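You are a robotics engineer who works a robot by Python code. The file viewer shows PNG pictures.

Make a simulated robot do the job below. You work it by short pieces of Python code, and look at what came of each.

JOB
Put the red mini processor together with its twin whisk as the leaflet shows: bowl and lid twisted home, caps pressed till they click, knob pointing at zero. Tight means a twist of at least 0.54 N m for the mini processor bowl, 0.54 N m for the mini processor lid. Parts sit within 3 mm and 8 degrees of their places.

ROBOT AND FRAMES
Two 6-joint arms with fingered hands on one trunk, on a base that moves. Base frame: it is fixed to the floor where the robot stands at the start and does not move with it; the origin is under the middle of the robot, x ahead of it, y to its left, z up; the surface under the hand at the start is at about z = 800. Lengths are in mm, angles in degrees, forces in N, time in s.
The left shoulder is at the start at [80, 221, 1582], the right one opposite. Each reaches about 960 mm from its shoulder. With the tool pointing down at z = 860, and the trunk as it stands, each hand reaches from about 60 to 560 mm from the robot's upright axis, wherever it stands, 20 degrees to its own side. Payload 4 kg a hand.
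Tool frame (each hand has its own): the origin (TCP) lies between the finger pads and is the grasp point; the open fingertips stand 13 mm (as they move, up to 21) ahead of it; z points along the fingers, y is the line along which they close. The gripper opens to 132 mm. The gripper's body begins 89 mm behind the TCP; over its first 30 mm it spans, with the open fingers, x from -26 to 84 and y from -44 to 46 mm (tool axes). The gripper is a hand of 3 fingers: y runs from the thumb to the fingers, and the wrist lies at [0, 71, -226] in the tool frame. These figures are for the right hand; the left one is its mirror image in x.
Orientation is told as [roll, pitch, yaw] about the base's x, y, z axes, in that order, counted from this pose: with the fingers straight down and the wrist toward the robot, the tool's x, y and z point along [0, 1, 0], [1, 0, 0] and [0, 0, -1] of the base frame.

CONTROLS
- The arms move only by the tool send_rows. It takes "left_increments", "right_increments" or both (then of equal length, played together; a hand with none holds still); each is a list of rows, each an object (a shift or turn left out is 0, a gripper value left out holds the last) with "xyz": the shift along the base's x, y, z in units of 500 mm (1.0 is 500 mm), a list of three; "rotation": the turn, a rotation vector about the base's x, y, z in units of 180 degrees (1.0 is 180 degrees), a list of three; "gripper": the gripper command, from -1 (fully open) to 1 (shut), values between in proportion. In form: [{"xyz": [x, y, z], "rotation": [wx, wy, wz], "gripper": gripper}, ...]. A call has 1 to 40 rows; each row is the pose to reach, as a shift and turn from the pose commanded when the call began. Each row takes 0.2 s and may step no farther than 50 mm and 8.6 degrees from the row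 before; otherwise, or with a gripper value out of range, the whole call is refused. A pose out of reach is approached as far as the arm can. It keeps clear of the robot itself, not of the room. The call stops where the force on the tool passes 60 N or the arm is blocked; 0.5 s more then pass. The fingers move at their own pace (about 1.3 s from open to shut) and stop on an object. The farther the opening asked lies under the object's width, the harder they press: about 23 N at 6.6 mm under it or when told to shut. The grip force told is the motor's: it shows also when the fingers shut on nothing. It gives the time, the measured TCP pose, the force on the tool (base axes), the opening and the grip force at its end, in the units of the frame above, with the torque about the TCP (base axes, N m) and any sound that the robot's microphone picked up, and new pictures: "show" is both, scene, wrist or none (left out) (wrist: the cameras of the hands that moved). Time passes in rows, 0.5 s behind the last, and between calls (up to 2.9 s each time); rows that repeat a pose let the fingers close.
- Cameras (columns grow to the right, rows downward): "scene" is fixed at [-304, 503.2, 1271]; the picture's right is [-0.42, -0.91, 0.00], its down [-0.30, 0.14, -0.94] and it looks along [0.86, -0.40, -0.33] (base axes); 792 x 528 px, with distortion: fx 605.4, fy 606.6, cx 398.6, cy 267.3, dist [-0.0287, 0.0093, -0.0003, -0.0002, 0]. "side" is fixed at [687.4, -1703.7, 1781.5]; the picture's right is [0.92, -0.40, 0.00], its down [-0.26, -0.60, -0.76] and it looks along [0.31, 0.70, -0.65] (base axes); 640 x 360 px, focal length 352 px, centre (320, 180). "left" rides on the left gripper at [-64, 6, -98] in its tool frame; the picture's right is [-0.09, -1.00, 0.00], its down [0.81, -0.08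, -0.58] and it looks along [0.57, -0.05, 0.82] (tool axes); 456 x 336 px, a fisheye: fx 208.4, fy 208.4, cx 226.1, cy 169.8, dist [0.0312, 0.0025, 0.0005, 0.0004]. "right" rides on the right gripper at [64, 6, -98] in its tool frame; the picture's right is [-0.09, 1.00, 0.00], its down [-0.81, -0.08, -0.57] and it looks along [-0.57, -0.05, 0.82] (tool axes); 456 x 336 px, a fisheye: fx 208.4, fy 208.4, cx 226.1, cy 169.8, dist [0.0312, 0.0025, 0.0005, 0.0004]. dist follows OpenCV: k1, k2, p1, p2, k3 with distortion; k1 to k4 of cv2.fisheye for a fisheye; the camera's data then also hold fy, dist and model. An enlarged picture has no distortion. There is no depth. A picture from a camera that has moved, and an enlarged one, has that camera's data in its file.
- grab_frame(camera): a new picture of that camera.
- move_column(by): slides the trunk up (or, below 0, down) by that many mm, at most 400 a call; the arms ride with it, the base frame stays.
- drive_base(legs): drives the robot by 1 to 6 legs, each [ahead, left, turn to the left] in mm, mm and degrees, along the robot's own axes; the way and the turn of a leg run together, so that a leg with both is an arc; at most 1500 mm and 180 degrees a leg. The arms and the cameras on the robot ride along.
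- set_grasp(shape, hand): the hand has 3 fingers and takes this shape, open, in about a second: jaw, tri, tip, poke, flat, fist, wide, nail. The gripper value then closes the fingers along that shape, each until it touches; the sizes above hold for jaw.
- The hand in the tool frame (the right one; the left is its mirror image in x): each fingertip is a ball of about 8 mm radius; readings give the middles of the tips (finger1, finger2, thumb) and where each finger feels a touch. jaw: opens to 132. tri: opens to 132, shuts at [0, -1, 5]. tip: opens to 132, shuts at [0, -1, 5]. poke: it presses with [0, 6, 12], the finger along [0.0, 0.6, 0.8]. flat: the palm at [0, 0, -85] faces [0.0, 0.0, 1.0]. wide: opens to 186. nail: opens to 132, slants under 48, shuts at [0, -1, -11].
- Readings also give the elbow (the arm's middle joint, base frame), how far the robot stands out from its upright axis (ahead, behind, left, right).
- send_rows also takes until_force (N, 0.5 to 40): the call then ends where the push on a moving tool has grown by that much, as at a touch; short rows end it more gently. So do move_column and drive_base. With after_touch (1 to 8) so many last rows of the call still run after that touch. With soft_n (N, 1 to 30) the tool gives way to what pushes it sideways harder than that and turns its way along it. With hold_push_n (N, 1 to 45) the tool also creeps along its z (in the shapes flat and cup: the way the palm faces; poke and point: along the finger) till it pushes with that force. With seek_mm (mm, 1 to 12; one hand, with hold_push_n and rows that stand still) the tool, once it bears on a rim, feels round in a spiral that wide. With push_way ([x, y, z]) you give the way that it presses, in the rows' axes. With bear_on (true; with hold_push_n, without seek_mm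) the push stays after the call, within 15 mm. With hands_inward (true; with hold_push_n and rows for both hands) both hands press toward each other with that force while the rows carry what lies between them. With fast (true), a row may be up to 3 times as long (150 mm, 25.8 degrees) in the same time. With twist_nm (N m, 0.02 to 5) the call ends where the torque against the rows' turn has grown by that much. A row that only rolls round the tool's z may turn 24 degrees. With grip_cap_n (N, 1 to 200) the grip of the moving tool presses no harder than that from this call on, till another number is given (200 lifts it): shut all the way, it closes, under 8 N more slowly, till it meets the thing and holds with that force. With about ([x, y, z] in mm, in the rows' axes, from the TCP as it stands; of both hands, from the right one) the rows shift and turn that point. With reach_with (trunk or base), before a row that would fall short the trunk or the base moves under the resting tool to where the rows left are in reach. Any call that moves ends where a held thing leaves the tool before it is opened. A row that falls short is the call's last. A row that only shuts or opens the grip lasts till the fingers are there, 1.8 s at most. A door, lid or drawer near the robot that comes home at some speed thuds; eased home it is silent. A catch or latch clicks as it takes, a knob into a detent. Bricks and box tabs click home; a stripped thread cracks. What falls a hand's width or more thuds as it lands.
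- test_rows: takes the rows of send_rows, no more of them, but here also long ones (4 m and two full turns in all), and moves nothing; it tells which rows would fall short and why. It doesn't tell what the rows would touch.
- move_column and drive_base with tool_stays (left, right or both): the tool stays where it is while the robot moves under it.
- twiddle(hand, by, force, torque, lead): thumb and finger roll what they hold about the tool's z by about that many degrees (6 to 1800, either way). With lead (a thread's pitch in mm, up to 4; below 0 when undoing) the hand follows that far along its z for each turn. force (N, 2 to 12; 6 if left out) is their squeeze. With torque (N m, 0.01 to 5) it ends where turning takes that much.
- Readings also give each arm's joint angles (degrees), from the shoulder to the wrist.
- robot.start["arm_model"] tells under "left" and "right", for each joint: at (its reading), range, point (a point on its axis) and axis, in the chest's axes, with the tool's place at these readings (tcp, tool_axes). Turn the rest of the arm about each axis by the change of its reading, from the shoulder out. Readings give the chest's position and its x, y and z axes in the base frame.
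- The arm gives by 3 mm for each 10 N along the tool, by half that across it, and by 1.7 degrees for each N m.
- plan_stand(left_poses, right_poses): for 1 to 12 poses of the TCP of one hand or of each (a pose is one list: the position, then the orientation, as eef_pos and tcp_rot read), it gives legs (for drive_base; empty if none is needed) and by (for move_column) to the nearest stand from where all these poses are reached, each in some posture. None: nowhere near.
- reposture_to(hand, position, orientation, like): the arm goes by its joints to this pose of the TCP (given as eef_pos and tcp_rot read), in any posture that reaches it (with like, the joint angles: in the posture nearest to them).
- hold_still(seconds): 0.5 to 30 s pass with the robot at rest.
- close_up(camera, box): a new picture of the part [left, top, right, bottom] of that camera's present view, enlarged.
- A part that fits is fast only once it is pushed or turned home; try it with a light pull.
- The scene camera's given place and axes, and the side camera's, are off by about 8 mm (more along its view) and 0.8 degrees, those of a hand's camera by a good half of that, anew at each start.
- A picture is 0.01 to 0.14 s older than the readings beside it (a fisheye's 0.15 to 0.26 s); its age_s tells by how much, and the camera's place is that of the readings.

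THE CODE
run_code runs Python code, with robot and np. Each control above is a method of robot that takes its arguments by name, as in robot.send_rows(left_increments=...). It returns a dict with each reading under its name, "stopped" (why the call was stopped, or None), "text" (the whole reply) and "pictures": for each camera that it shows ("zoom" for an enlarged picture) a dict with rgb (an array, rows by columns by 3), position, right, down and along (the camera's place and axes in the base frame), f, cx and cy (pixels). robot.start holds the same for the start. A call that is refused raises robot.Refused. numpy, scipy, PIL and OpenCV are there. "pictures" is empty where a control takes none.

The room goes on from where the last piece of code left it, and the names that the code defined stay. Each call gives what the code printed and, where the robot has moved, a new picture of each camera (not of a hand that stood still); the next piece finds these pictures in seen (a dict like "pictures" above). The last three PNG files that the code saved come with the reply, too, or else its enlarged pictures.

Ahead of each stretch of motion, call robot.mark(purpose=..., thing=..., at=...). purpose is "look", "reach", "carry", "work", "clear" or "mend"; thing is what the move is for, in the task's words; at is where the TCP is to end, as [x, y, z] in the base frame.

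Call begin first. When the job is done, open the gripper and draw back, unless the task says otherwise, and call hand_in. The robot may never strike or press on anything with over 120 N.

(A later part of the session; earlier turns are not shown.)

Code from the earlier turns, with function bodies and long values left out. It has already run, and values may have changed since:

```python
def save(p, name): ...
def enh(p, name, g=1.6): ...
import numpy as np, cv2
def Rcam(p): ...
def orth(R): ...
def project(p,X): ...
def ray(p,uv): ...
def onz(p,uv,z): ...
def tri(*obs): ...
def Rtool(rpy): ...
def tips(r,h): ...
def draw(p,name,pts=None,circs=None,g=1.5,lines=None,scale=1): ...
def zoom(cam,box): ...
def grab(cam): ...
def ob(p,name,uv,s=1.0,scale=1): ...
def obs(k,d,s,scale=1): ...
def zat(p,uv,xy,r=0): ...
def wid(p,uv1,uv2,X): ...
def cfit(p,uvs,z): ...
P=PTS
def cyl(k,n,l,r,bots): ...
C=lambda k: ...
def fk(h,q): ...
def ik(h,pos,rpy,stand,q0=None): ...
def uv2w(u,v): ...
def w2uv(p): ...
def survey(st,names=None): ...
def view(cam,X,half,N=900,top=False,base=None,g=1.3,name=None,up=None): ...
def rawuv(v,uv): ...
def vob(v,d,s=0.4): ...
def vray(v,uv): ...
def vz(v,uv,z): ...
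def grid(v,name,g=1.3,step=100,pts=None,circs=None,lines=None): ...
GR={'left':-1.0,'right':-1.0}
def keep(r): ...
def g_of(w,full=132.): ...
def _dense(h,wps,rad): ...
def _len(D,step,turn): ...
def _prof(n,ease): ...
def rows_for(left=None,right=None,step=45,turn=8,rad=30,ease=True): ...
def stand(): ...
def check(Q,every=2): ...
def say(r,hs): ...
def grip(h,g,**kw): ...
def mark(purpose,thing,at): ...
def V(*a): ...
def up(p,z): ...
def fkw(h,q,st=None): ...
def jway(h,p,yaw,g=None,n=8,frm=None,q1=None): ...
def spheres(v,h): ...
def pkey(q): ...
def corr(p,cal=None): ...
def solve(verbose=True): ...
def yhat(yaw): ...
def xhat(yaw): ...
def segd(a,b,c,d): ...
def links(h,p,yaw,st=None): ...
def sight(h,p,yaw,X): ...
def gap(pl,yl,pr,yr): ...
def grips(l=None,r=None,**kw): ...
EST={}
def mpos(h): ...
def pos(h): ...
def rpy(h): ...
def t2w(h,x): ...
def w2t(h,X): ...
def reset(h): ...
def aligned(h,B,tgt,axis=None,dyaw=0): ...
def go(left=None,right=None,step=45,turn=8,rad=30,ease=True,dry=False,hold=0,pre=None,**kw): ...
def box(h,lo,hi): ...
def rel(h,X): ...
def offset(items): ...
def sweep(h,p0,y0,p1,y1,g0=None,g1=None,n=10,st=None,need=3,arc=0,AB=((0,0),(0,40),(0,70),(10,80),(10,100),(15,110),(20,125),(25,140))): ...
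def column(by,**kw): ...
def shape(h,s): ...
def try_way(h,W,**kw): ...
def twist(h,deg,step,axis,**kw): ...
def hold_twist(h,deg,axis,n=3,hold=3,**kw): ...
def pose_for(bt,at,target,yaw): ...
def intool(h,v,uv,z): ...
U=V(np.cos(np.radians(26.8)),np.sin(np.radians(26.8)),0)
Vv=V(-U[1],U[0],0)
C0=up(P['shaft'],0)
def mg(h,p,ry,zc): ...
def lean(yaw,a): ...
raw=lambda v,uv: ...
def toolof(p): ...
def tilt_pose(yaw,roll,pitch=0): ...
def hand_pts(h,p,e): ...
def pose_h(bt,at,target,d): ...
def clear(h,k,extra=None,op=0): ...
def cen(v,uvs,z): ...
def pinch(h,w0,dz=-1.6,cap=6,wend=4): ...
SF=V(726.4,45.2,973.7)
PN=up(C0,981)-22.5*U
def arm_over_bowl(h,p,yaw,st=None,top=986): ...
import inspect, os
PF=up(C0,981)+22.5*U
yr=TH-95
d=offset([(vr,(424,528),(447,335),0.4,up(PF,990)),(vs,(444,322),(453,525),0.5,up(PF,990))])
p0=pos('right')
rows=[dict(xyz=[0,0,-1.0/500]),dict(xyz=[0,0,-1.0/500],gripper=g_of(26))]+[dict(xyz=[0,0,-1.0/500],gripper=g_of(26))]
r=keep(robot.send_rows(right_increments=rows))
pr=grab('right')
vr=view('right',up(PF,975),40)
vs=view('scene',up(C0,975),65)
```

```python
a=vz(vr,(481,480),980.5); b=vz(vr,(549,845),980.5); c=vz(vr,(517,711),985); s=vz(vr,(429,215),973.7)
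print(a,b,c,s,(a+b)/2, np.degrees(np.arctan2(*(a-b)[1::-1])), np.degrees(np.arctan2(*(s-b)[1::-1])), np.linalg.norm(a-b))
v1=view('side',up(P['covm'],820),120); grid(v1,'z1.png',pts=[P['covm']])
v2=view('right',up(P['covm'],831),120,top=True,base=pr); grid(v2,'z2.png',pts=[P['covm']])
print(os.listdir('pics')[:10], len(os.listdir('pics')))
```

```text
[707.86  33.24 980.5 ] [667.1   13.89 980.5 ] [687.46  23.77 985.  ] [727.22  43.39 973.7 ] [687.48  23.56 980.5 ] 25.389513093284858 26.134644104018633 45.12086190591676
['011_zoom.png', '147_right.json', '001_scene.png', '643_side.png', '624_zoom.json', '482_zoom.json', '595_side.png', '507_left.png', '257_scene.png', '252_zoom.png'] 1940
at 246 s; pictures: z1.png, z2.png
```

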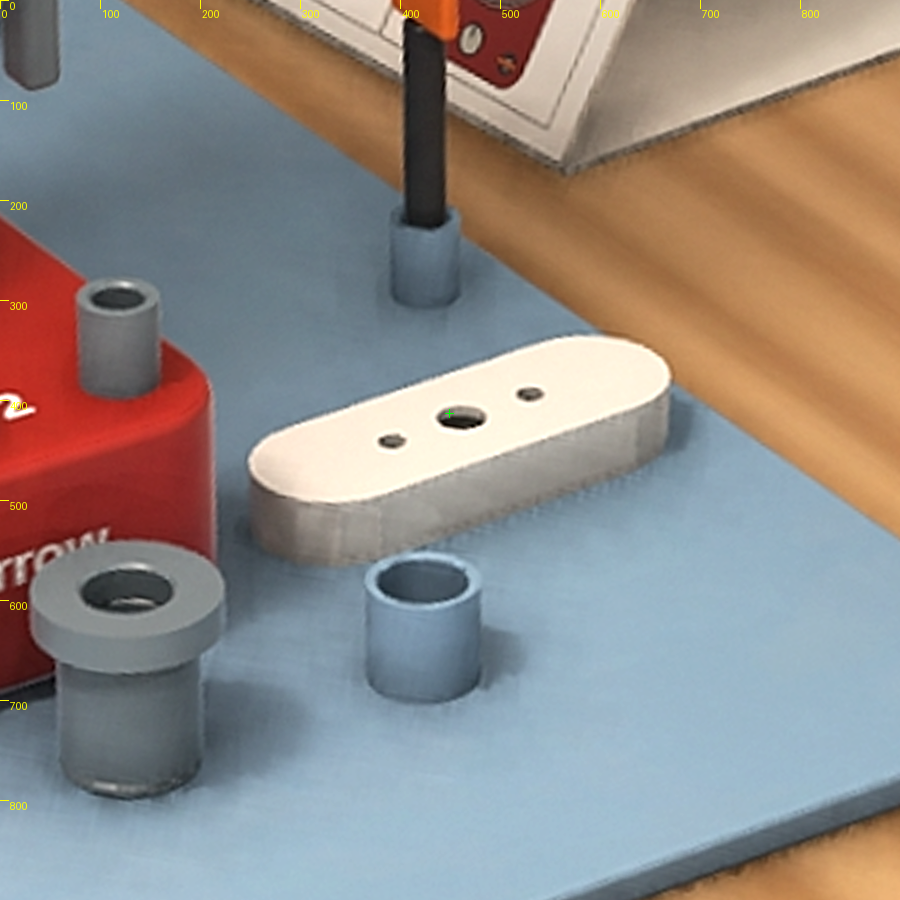

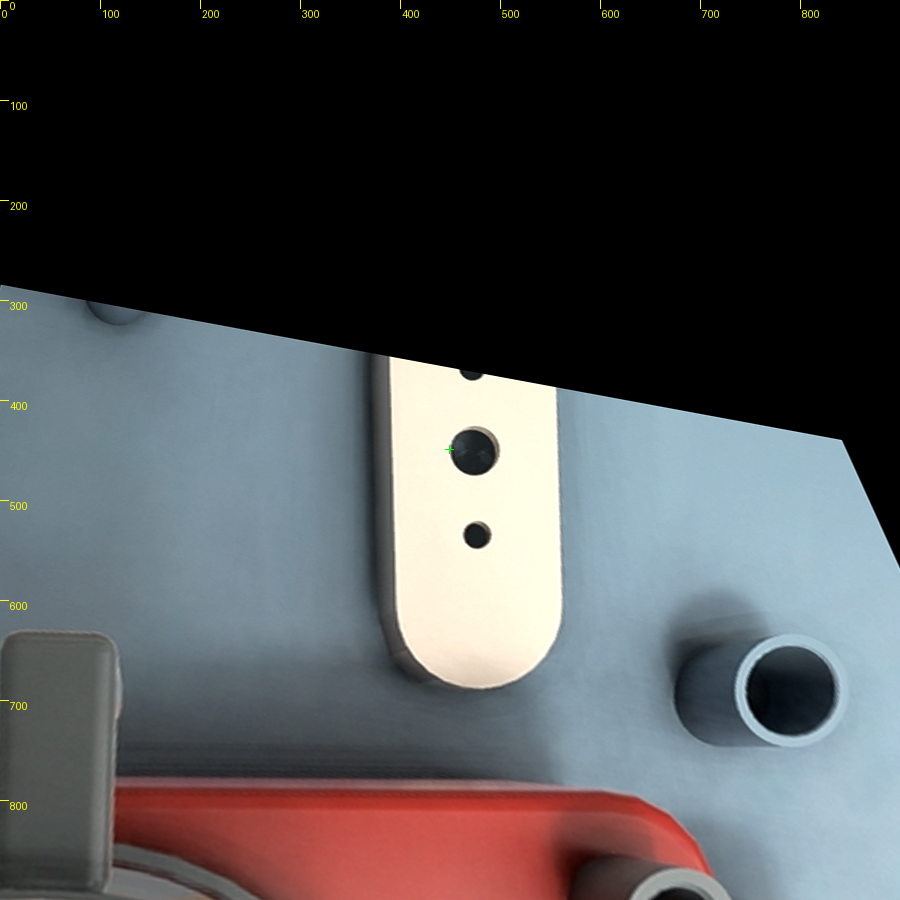

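```python
COV=vz(v2,(475,451),831); print(COV, vz(v2,(477,535),831), stand())
e1=vz(v2,(389,360),831); e2=vz(v2,(396,600),831); print(np.degrees(np.arctan2(*(e1-e2)[1::-1])))
e1=vz(v2,(556,390),831); e2=vz(v2,(563,590),831); print(np.degrees(np.arctan2(*(e1-e2)[1::-1])))
LID=V(556,272.5,845)
def mg(h,p,yaw,cz):
    st=list(stand()); st[3]=cz
    q,err,m=ik(h,np.array(p,float),[0,0,yaw],st)
    return round(m) if err<0.5 else -round(err)
items=[('cover pick','right',up(COV,829),28.5-90),('cover hov','right',up(C0,1015),26-90),('cover set','right',up(C0,977),26-90),
('cap pick','left',up(P['redcap'],826),127),('cap set L','left',up(C0,1005),127),('cap set L','left',up(C0,1005),100),('cap set L','left',up(C0,1005),80),
('sleeve pick','right',up(P['sleeve'],860),-63),('sleeve pick','right',up(P['sleeve'],860),-90),('sleeve set','right',up(C0+41*Vv,1090),-90),('sleeve set','right',up(C0+41*Vv,1090),-63),
('spat pick','right',up(P['spat'],920),-63),('spat pick','right',up(P['spat'],920),-153),('spat pick','right',up(P['spat'],920),27),('spat set','right',up(P['holder'],1020),-63),('spat set','right',up(P['holder'],1020),-153),
('pusher pick','left',up(P['pusher'],852),127),('pusher set','left',up(C0+41*Vv,1100),127),('pusher set','left',up(C0+41*Vv,1100),100)]
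for y in (60,90,117,150,180,200): items.append(('lid pick %d'%y,'left',up(LID,835),y))
for y in (20,45,60,90,117,150,180): items.append(('lid set %d'%y,'left',up(C0,1000),y))
for n,h,p,y in items: print('%-14s'%n,h,y,[mg(h,p,y,cz) for cz in (1442,1480,1520,1550,1580,1620)])
```

```text
[884.84   8.08 831.  ] [865.16  -2.63 831.  ] (193.9, -92.8, 27.2, 1441.9)
28.870653271399895
29.20453403210593
cover pick     right -61.5 [30, -4, -21, -36, -51, -74]
cover hov      right -64 [3, 7, 12, 16, 20, 25]
cover set      right -64 [7, 12, 17, 21, 25, 30]
cap pick       left 127 [32, -6, -24, -39, -55, -79]
cap set L      left 127 [27, 32, 37, 40, 42, 46]
cap set L      left 100 [14, 19, 24, 27, 31, 37]
cap set L      left 80 [4, 8, 13, 16, 20, 26]
sleeve pick    right -63 [8, 13, 18, 23, 28, 35]
sleeve pick    right -90 [24, 29, 34, 38, 42, 48]
sleeve set     right -90 [8, 13, 19, 24, 28, 34]
sleeve set     right -63 [-11, 1, 6, 10, 13, 18]
spat pick      right -63 [30, 21, -11, -23, -35, -54]
spat pick      right -153 [3, 4, 6, 8, 12, -19]
spat pick      right 27 [-32, -43, -55, -65, -76, -93]
spat set       right -63 [-17, -1, 4, 8, 11, 17]
spat set       right -153 [-21, -19, -17, -16, -14, -12]
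pusher pick    left 127 [10, 15, 20, 24, 28, 35]
pusher set     left 127 [12, 16, 22, 26, 30, 35]
pusher set     left 100 [1, 5, 9, 12, 16, 21]
lid pick 60    left 60 [-31, -8, 5, 11, 19, -8]
lid pick 90    left 90 [5, 10, 16, 21, 27, 26]
lid pick 117   left 117 [21, 26, 31, 35, 40, 41]
lid pick 150   left 150 [41, 46, 52, 56, 61, 52]
lid pick 180   left 180 [18, 21, 24, 26, 30, 37]
lid pick 200   left 200 [-12, -10, -9, -7, -6, -4]
lid set 20     left 20 [-103, -45, -36, -24, -6, 9]
lid set 45     left 45 [-58, -39, -17, 0, 5, 13]
lid set 60     left 60 [-26, -8, 3, 7, 11, 18]
lid set 90     left 90 [10, 14, 19, 22, 26, 32]
lid set 117    left 117 [23, 28, 33, 37, 41, 47]
lid set 150    left 150 [10, 11, 13, 14, 16, 18]
lid set 180    left 180 [5, 6, 7, 8, 9, 10]
at 246 s; pictures: none, as the robot has not moved
```

```python
yc=29.0-90
path=[(up(pos('right'),1012)+[3,0,0],yr,g_of(34)),(V(790,22,1012),yc-3,g_of(56)),(V(875,10,955),yc,g_of(64)),(up(COV,862),yc,g_of(64))]
go(right=path,dry=True)
rows,Q=rows_for(None,path)
for k in Q['right']: print(np.round(k[:7],1),clear('right',k,op=(1-k[6])*33))
```

```text
right rows 8 joint margins [6, 4, 11, 21, 24] end q [  7.  36.   0.  47.  39. -91.  79.]
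every row is in reach
right 
[ 716.1   34.9 1008.1    0.     0.   -67.5    0.5] {'spat': 179, 'handle': 54, 'bowl': 10, 'base': 114, 'holder': 111, 'sleeve': 178}
[ 758.7   27.5 1012.     0.     0.   -65.5    0.3] {'spat': 154, 'handle': 47, 'bowl': 15, 'base': 118, 'holder': 101, 'sleeve': 162}
[ 800.6   20.6 1003.3    0.     0.   -63.7    0.1] {'spat': 122, 'handle': 37, 'bowl': 18, 'base': 109, 'holder': 87, 'sleeve': 148}
[837.3  15.3 980.3   0.    0.  -62.3   0.1] {'spat': 86, 'handle': 25, 'bowl': 46, 'base': 91, 'holder': 75, 'sleeve': 132}
[869.5  10.7 951.8   0.    0.  -61.2   0. ] {'spat': 57, 'handle': 42, 'bowl': 72, 'base': 83, 'holder': 81, 'sleeve': 124}
[879.8   9.1 909.8   0.    0.  -61.    0. ] {'spat': 47, 'handle': 51, 'bowl': 76, 'base': 72, 'holder': 82, 'sleeve': 109}
[883.2   8.4 877.2   0.    0.  -61.    0. ] {'spat': 45, 'handle': 57, 'bowl': 78, 'base': 71, 'holder': 84, 'sleeve': 105}
[884.8   8.1 862.    0.    0.  -61.    0. ] {'spat': 44, 'handle': 63, 'bowl': 79, 'base': 72, 'holder': 85, 'sleeve': 106}
at 246 s; pictures: scene, side
```

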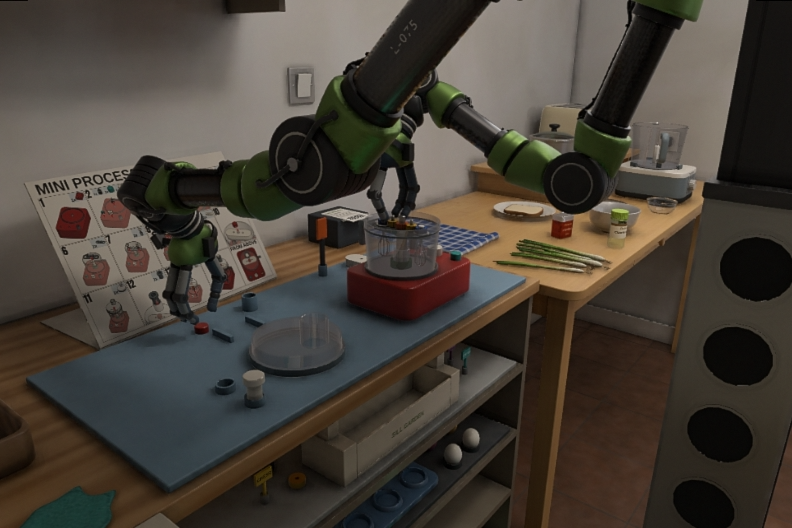

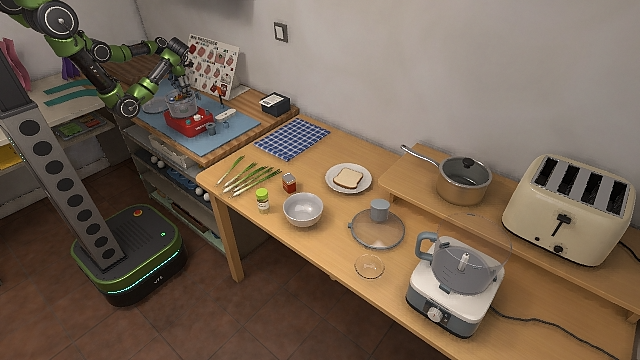

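```python
path=[(up(pos('right'),1014),yr,g_of(34)),(V(790,20,1014),yc-3,g_of(56)),(V(875,10,955),yc,g_of(64)),(up(COV,862),yc,g_of(64))]
mark('reach','white cover',up(COV,862))
r=go(right=path,rad=15)
pr=grab('right')
vr=view('right',up(COV,831),90,top=True); grid(vr,'z1.png',pts=[COV,up(pos('right'),831)])
vs=view('side',up(COV,831),90); grid(vs,'z2.png',pts=[COV])
```

```text
(right est [885.21   7.84 861.69] meas-plan [ 1.06 -0.68 -0.9 ] [ 0.1 -0.1  0. ] )
right t 248.6 pos [885.9, 7.4, 861.1] rot [0.1, -0.1, -61.0] F [-0.5, -0.3, 0.8] T [0.02, 0.02, 0.0] w 63.8 grip 0.1 tips [[12.4, 40.4, 5.0], [-11.2, 39.8, 4.3], [-0.2, -40.6, 3.8]] chest z 1442.5
  > right joints allow a turn about the tool's z of: [80.0, -40.0]
at 249 s; pictures: scene, right, side, z1.png, z2.png
```

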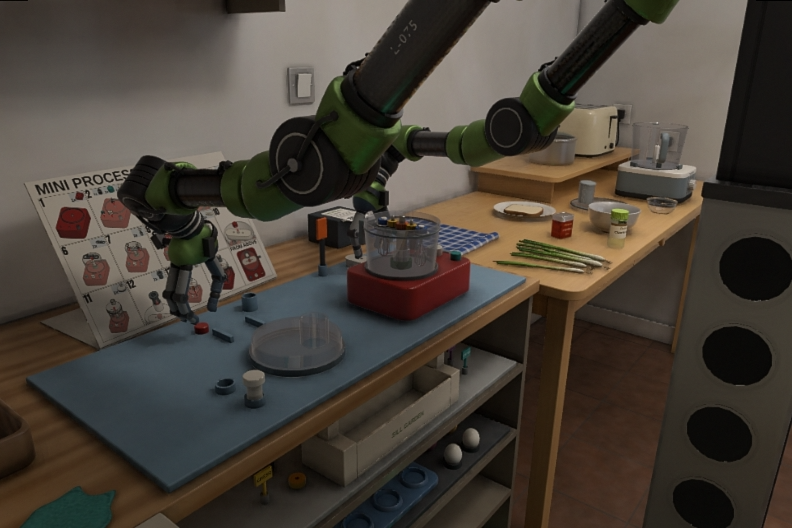

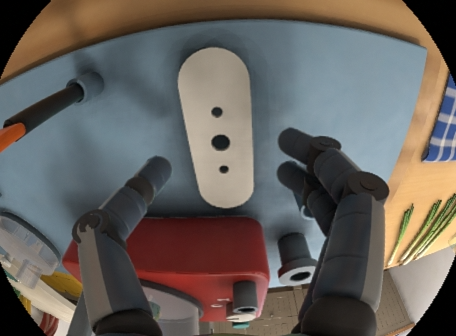

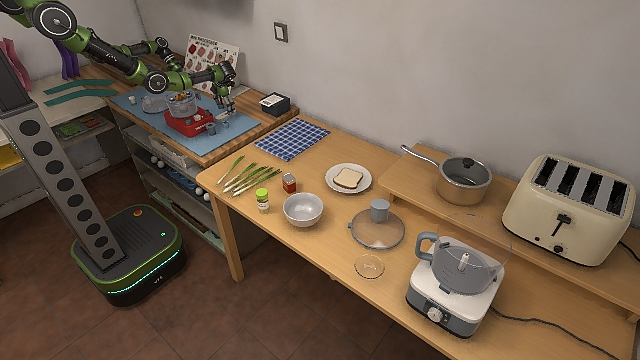

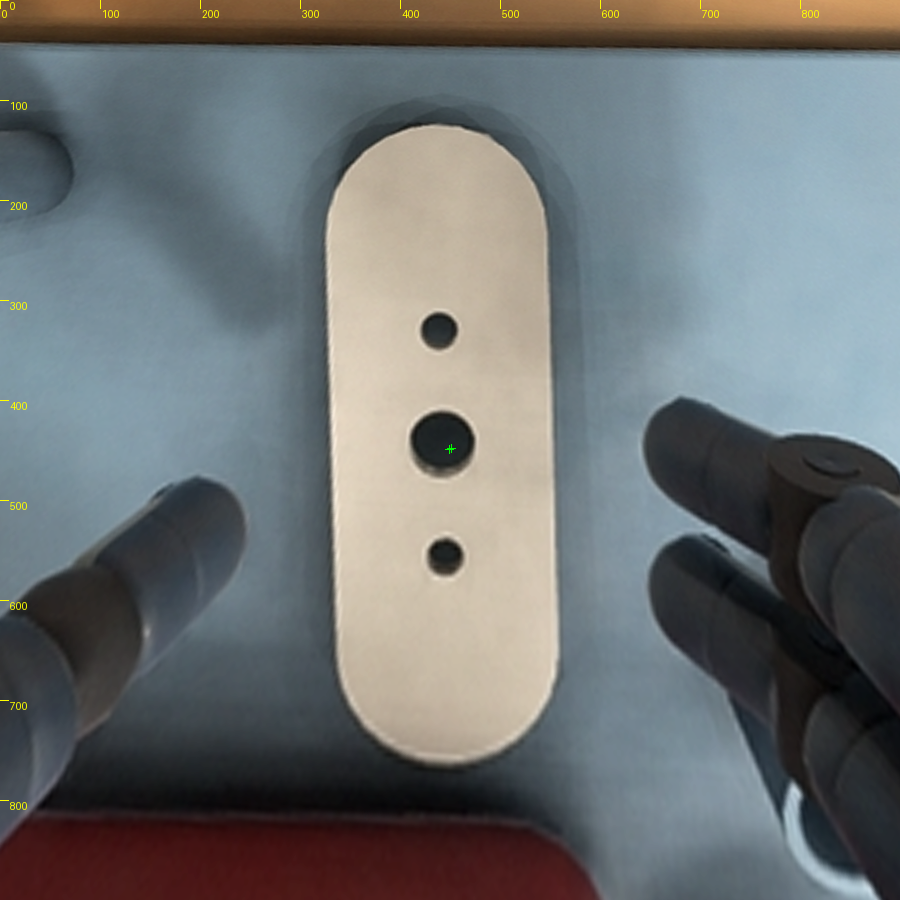

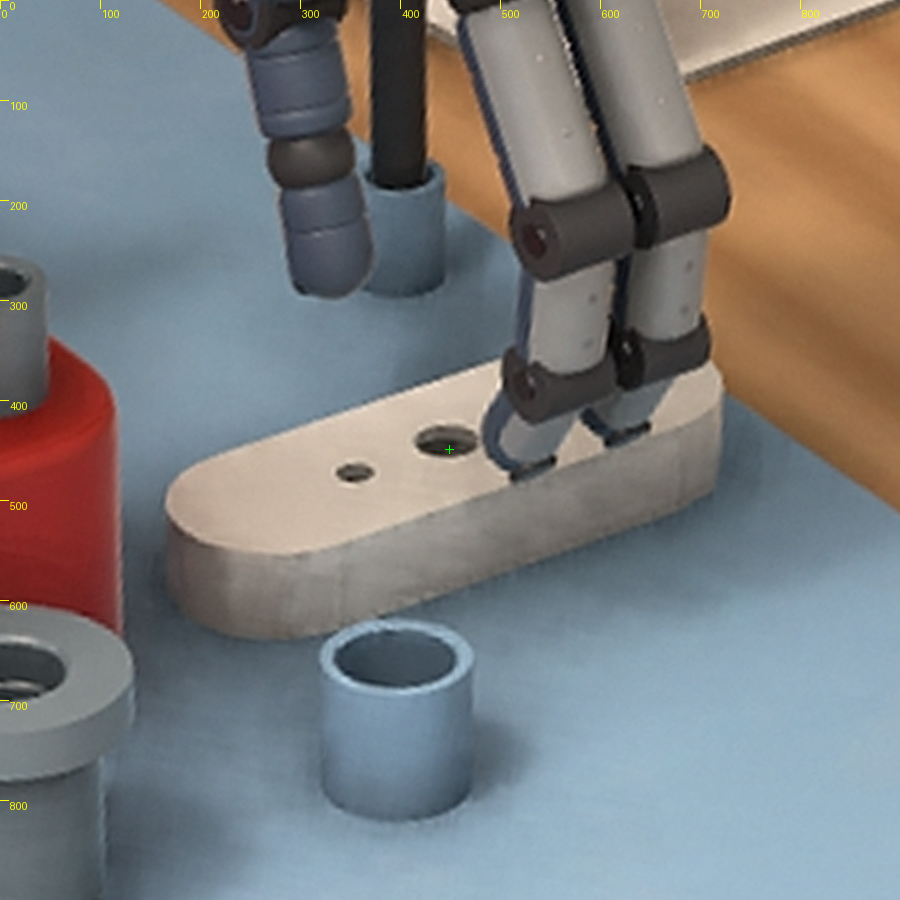

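```python
COV=vz(vr,(442,443),831); a=vz(vr,(439,330),831); b=vz(vr,(445,556),831); ang=np.degrees(np.arctan2(*(a-b)[1::-1])); print(COV,ang,np.linalg.norm(a-b))
yc=ang-90
mark('reach','white cover',up(COV,829))
r=go(right=[(up(COV,845),yc,g_of(60)),(up(COV,829),yc,g_of(56))],step=12,rad=3)
r=grips(r=g_of(34),grip_cap_n=10)
pr=grab('right')
vr=view('right',up(COV,831),90,top=True); grid(vr,'z1.png',pts=[COV,up(pos('right'),831)])
vs=view('side',up(COV,831),90); grid(vs,'z2.png',pts=[COV])
```

```text
[885.31  10.01 831.  ] 28.720769661143798 45.21592639767533
  (right est [885.48   9.69 829.17] meas-plan [ 0.49 -0.91  0.5 ] [-0.1   0.   -0.22] )
right t 249.8 pos [885.8, 9.1, 829.5] rot [-0.1, 0.0, -61.5] F [-0.9, 0.5, -0.2] T [0.0, -0.01, 0.01] w 55.1 grip 0.0 tips [[11.8, 35.6, 5.1], [-12.0, 36.4, 4.7], [-0.5, -36.9, 4.1]] chest z 1442.5
  > right joints allow a turn about the tool's z of: [80.0, -20.0]
right t 251.1 pos [885.7, 9.1, 829.3] rot [-0.1, 0.0, -61.5] F [-0.2, -0.1, 0.0] T [0.0, 0.0, -0.01] w 40.5 grip 10.3 tips [[12.1, 27.9, 5.7], [-11.9, 29.2, 4.8], [-0.2, -28.1, 3.3]] chest z 1442.5
  > left_mean force: [0.13, -0.02, 0.02]
  > right_mean force: [0.16, -0.13, 0.09]
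  > right_touch: [[11.0, 23.1, 5.1], [-11.6, 23.7, 4.8], [0.2, -21.3, 4.5]]
  > right joints allow a turn about the tool's z of: [80.0, -20.0]
at 251 s; pictures: scene, right, side, z1.png, z2.png
```

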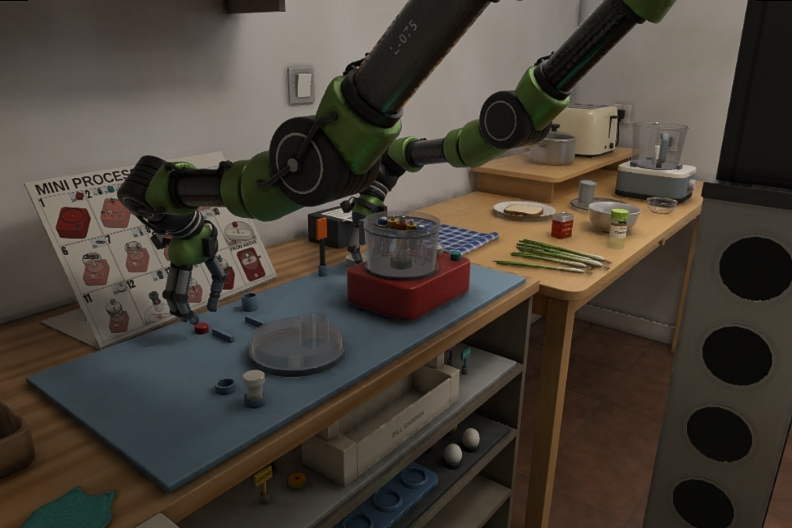

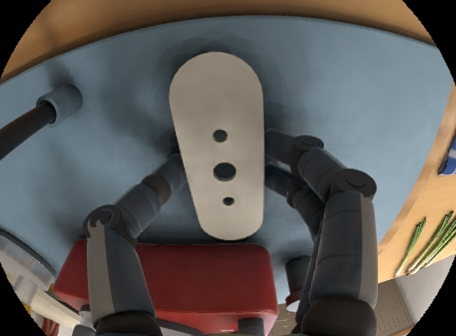

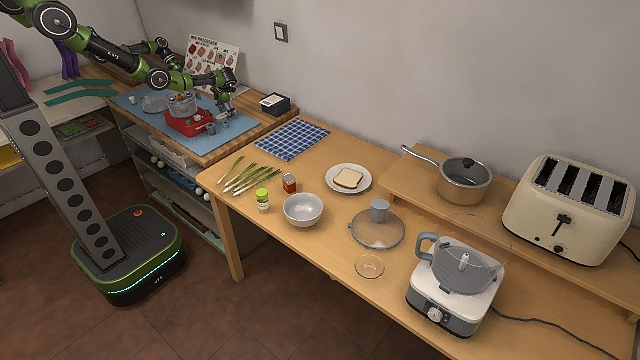

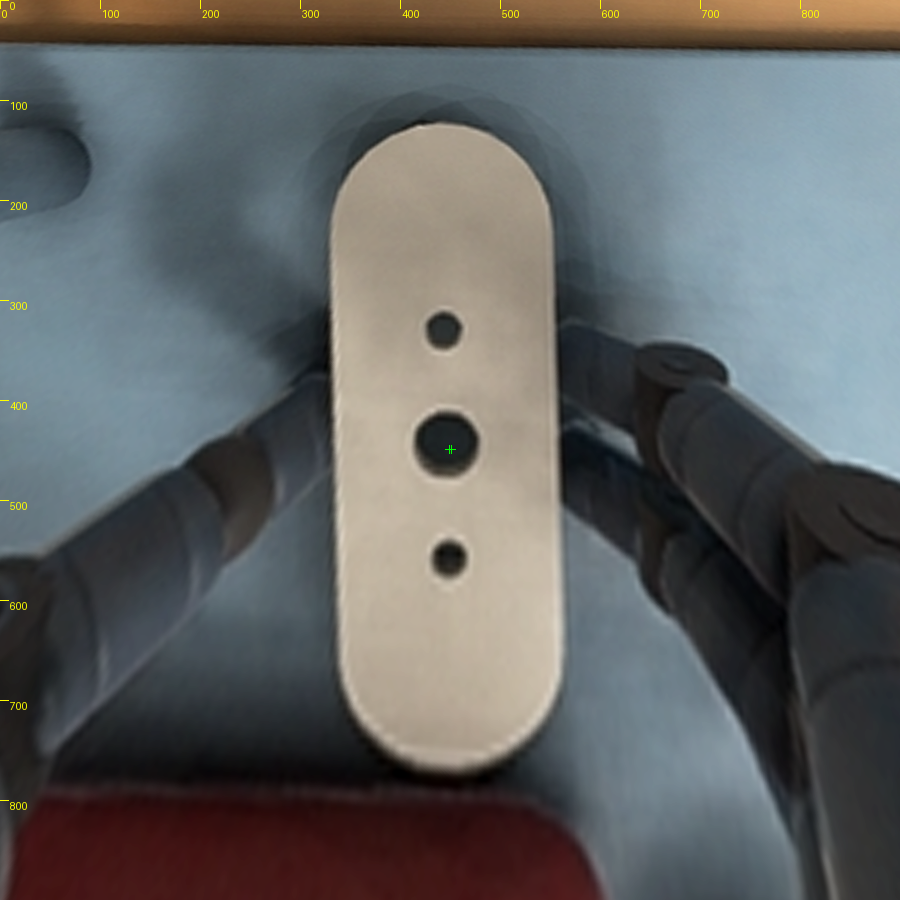

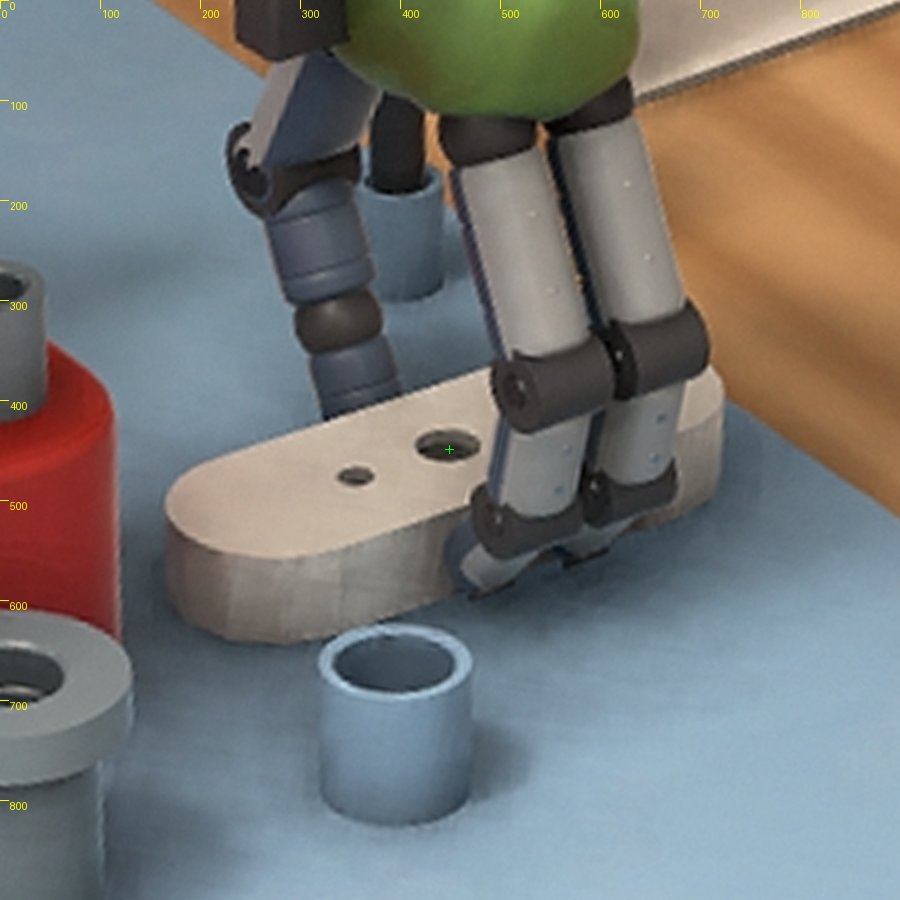

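```python
cc=vz(vr,(446,444),831); print(w2t('right',cc))
ys=26.2-90
tgt=V(687.0,25.0,1011)-1.0*xhat(ys)
path=[(up(pos('right'),975),yc,None),(V(850,12,1013),yc-1,None),(up(tgt,1013)+[25,0,0],ys,None),(tgt,ys,None)]
go(right=path,dry=True)
mark('carry','white cover',tgt)
r=go(right=path,step=40)
pr=grab('right'); ps=grab('scene')
vr=view('right',up(C0,1013),85,top=True); grid(vr,'z1.png',pts=[up(C0,1013)])
vs=view('scene',up(C0,990),70); grid(vs,'z2.png',pts=[up(C0,985.8),PN,PF])
vd=view('side',up(C0,990),80); grid(vd,'z3.png',pts=[up(C0,985.8),PN,PF])
```

```text
[ 1.21 -1.66 -1.7 ]
right rows 10 joint margins [26, 14, 5, 2, 3, 3] end q [  -4.   10.    0.  113.   44. -112.  116.]
every row is in reach
right 
  (right est [ 686.31   24.75 1011.14] meas-plan [0.6  0.54 0.4 ] [ 0.1 -0.1  0.1] )
right t 253.8 pos [686.7, 25.1, 1011.4] rot [0.1, -0.1, -63.7] F [-0.3, -0.3, 0.7] T [-0.04, 0.01, -0.01] w 41.0 grip 10.5 tips [[11.8, 28.4, 4.3], [-11.9, 29.2, 4.8], [0.1, -27.7, 3.2]] chest z 1440.8
  > right_touch: [[10.9, 24.1, 4.7], [-12.0, 22.5, 4.5], [-0.2, -21.7, 3.4]]
  > right joints allow a turn about the tool's z of: [60.0, 0.0]
at 254 s; pictures: scene, right, side, z1.png, z2.png, z3.png
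```

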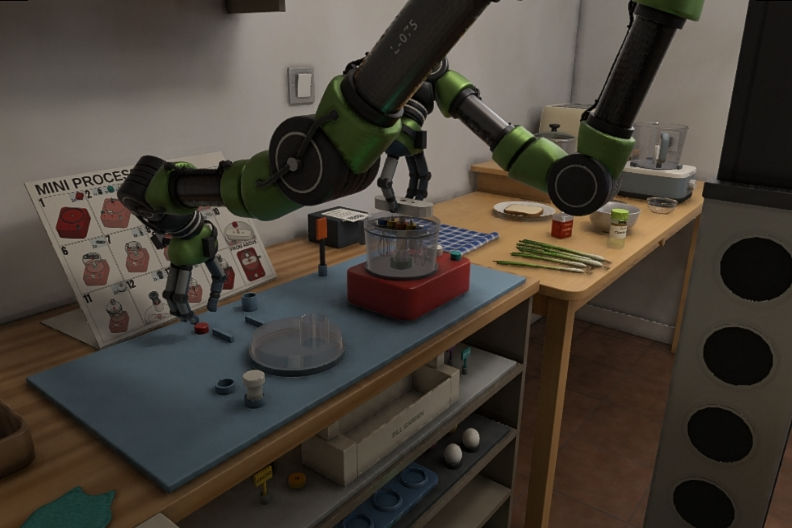

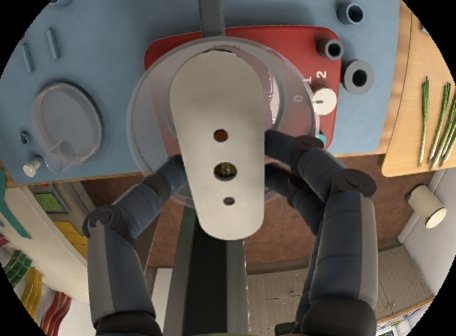

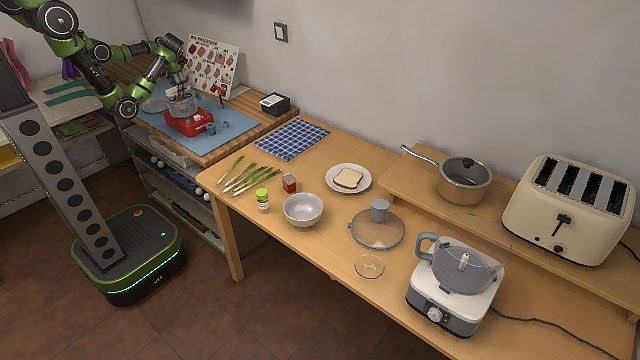

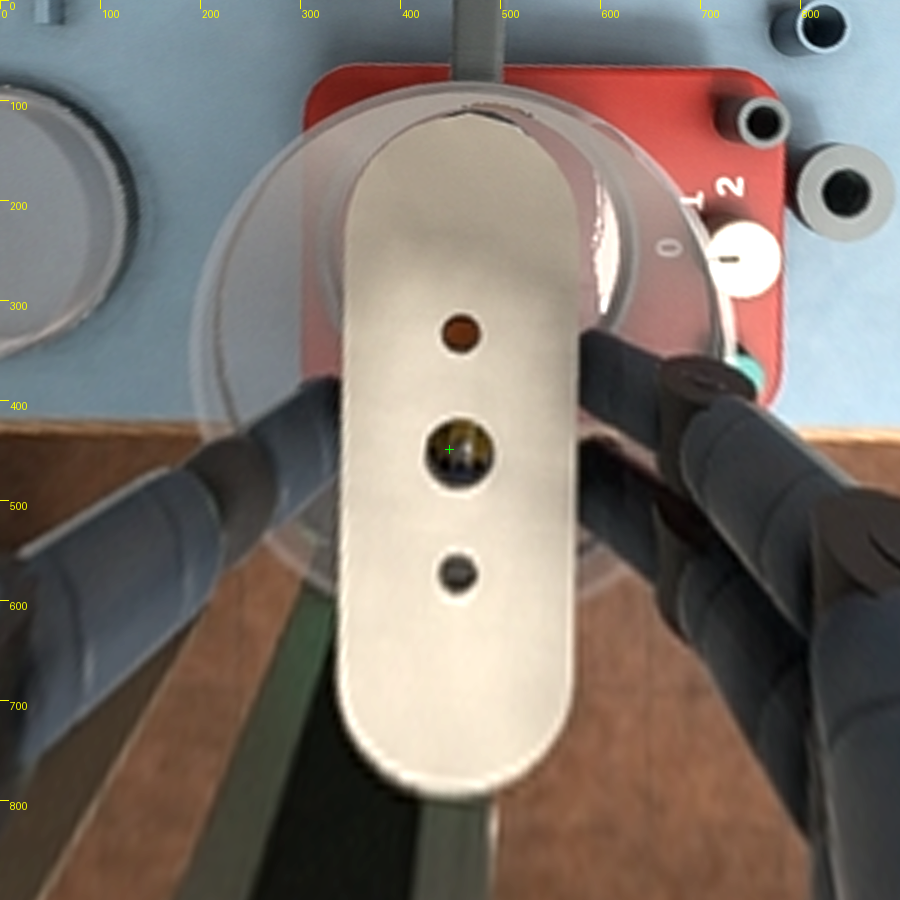

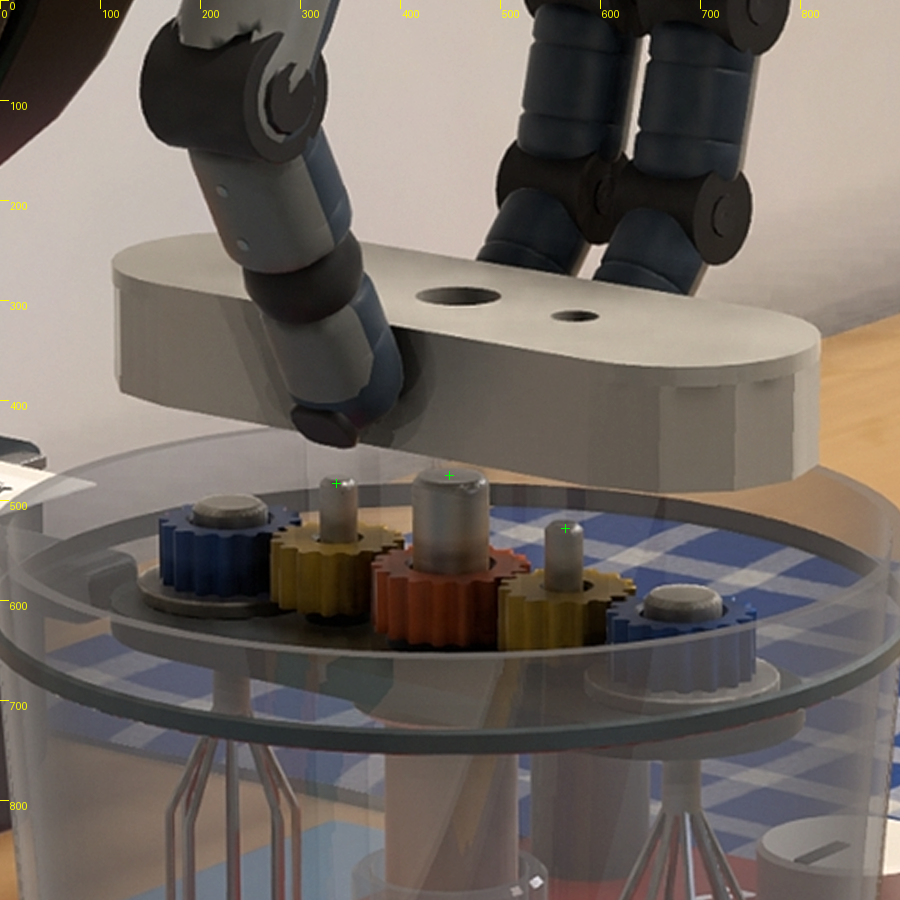

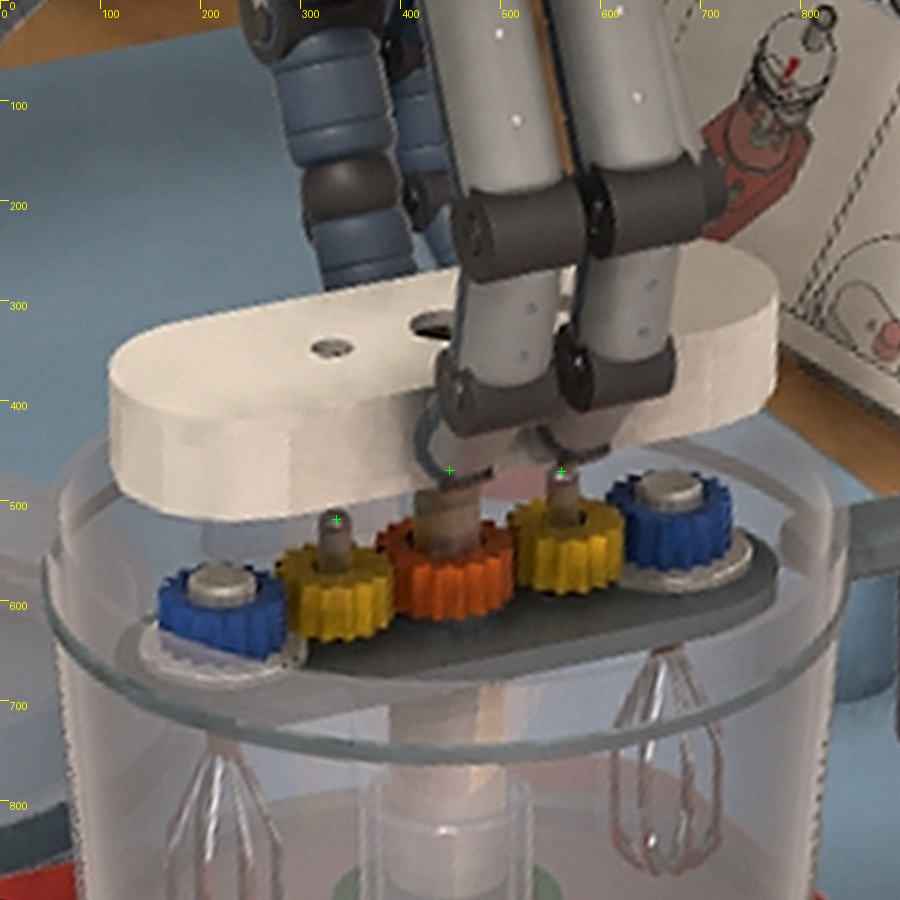

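```python
d1=offset([(vs,(575,316),(564,528),0.4,PN),(vd,(332,347),(335,520),0.6,PN)])
d2=offset([(vs,(458,296),(451,478),0.4,up(C0,990)),(vd,(444,324),(447,500),0.9,up(C0,990))])
print(d1@U,d1@Vv,d2@U,d2@Vv)
v4=view('right',up(C0,1013),32,top=True); grid(v4,'z1.png')
a=vz(vr,(461,333),1013); b=vz(vr,(457,574),1013); print(np.degrees(np.arctan2(*(a-b)[1::-1])), np.linalg.norm(a-b), (a+b)/2)
```

```text
shift [0.36 1.55] residuals [ 0. -0.]
shift [0.53 0.95] residuals [-0.  0.]
1.0244870901222396 1.2229835362542434 0.8980034287241501 0.6060774863670084
26.24912001406347 45.528491961044736 [ 686.77   23.7  1013.  ]
at 254 s; pictures: z1.png
```

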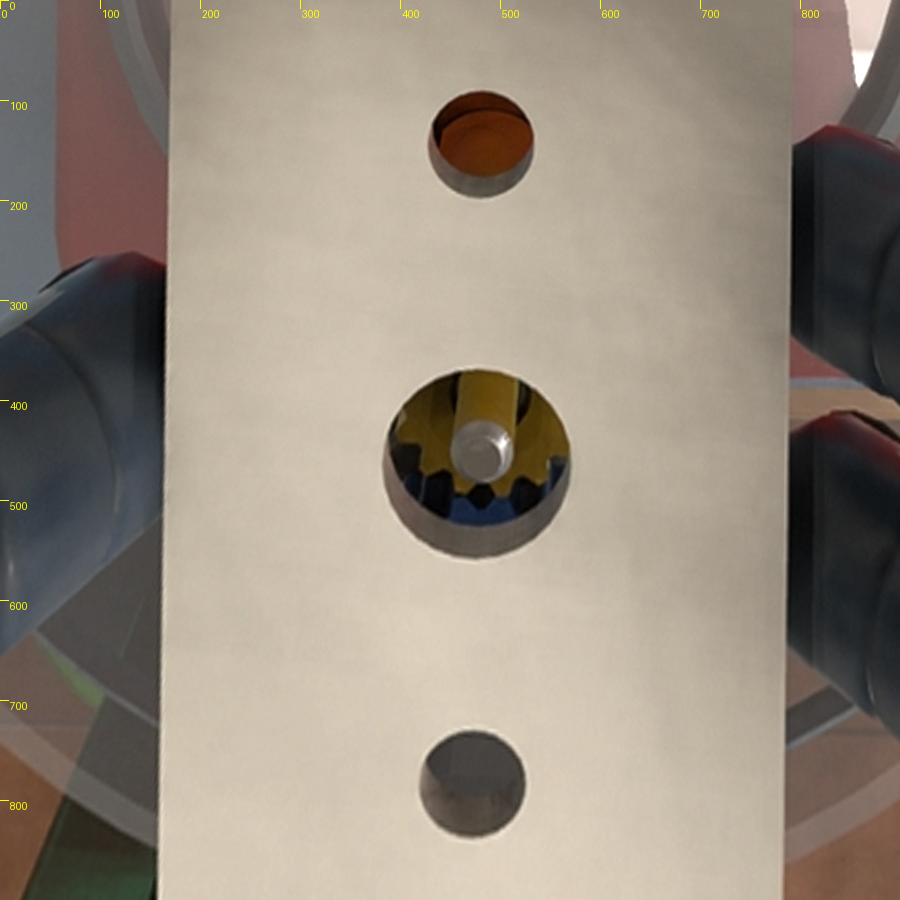

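```python
pn=vz(v4,(483,454),980.8); hn=vz(v4,(473,784),1013); hc=vz(v4,(477,463),1013); hf=vz(v4,(481,144),1013)
print(pn,hn,hc,hf,np.linalg.norm(hf-hn)); dd=pn-hn; print(dd@U,dd@Vv)
for z in (1012,1013.5): 
    hn=vz(v4,(473,784),z); hf=vz(v4,(481,144),z); dd=pn-hn; print(z,np.linalg.norm(hf-hn),dd@U,dd@Vv)
print(zat(vs['raw'],rawuv(vs,(458,296))[0],(686.4,24.7)), zat(vs['raw'],rawuv(vs,(451,477))[0],(686.6,25.6)))
```

```text
[665.89  15.03 980.8 ] [ 666.23   13.28 1013.  ] [ 686.66   23.46 1013.  ] [ 706.97   33.58 1013.  ] 45.51466652778868
0.4843651942133191 1.7109502240602597
1012 45.99387473092922 1.4453563564719663 1.6350572744115943
1013.5 45.275062426218405 0.003869613083944862 1.748896698884618
1014.5 985.6
at 254 s; pictures: none, as the robot has not moved
```

```python
p0=pos('right'); d=0.8*U+1.3*Vv; y=rpy('right')[2]-0.4
mark('carry','white cover',p0+d+[0,0,-35])
r=go(right=[(p0+d+[0,0,-6],y,None),(p0+d+[0,0,-36],y,None)],step=5,rad=1,until_force=4)
print(r['stopped'])
pr=grab('right'); ps=grab('scene')
vr=view('right',up(C0,980),40,top=True); grid(vr,'z1.png',pts=[up(C0,985.8)])
vs=view('scene',up(C0,975),75); grid(vs,'z2.png',pts=[up(C0,985.8),PN,PF])
vd=view('side',up(C0,975),80); grid(vd,'z3.png',pts=[up(C0,985.8),PN,PF])
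```

```text
(right est [686.6   26.14 975.3 ] meas-plan [ 0.46 -0.37  0.46] [ 0.    0.   -0.04] )
right t 256.0 pos [686.9, 25.9, 975.6] rot [0.0, 0.0, -64.2] F [0.3, -0.2, 0.1] T [-0.01, 0.0, 0.01] w 41.0 grip 9.7 tips [[11.8, 28.4, 4.3], [-11.9, 29.2, 4.8], [0.1, -27.7, 3.2]] chest z 1440.8
  > right_touch: [[11.2, 23.1, 4.9], [-12.2, 23.3, 4.3], [-0.2, -20.5, 3.2]]
  > right joints allow a turn about the tool's z of: [60.0, -10.0]
None
at 256 s; pictures: scene, right, side, z1.png, z2.png, z3.png
```

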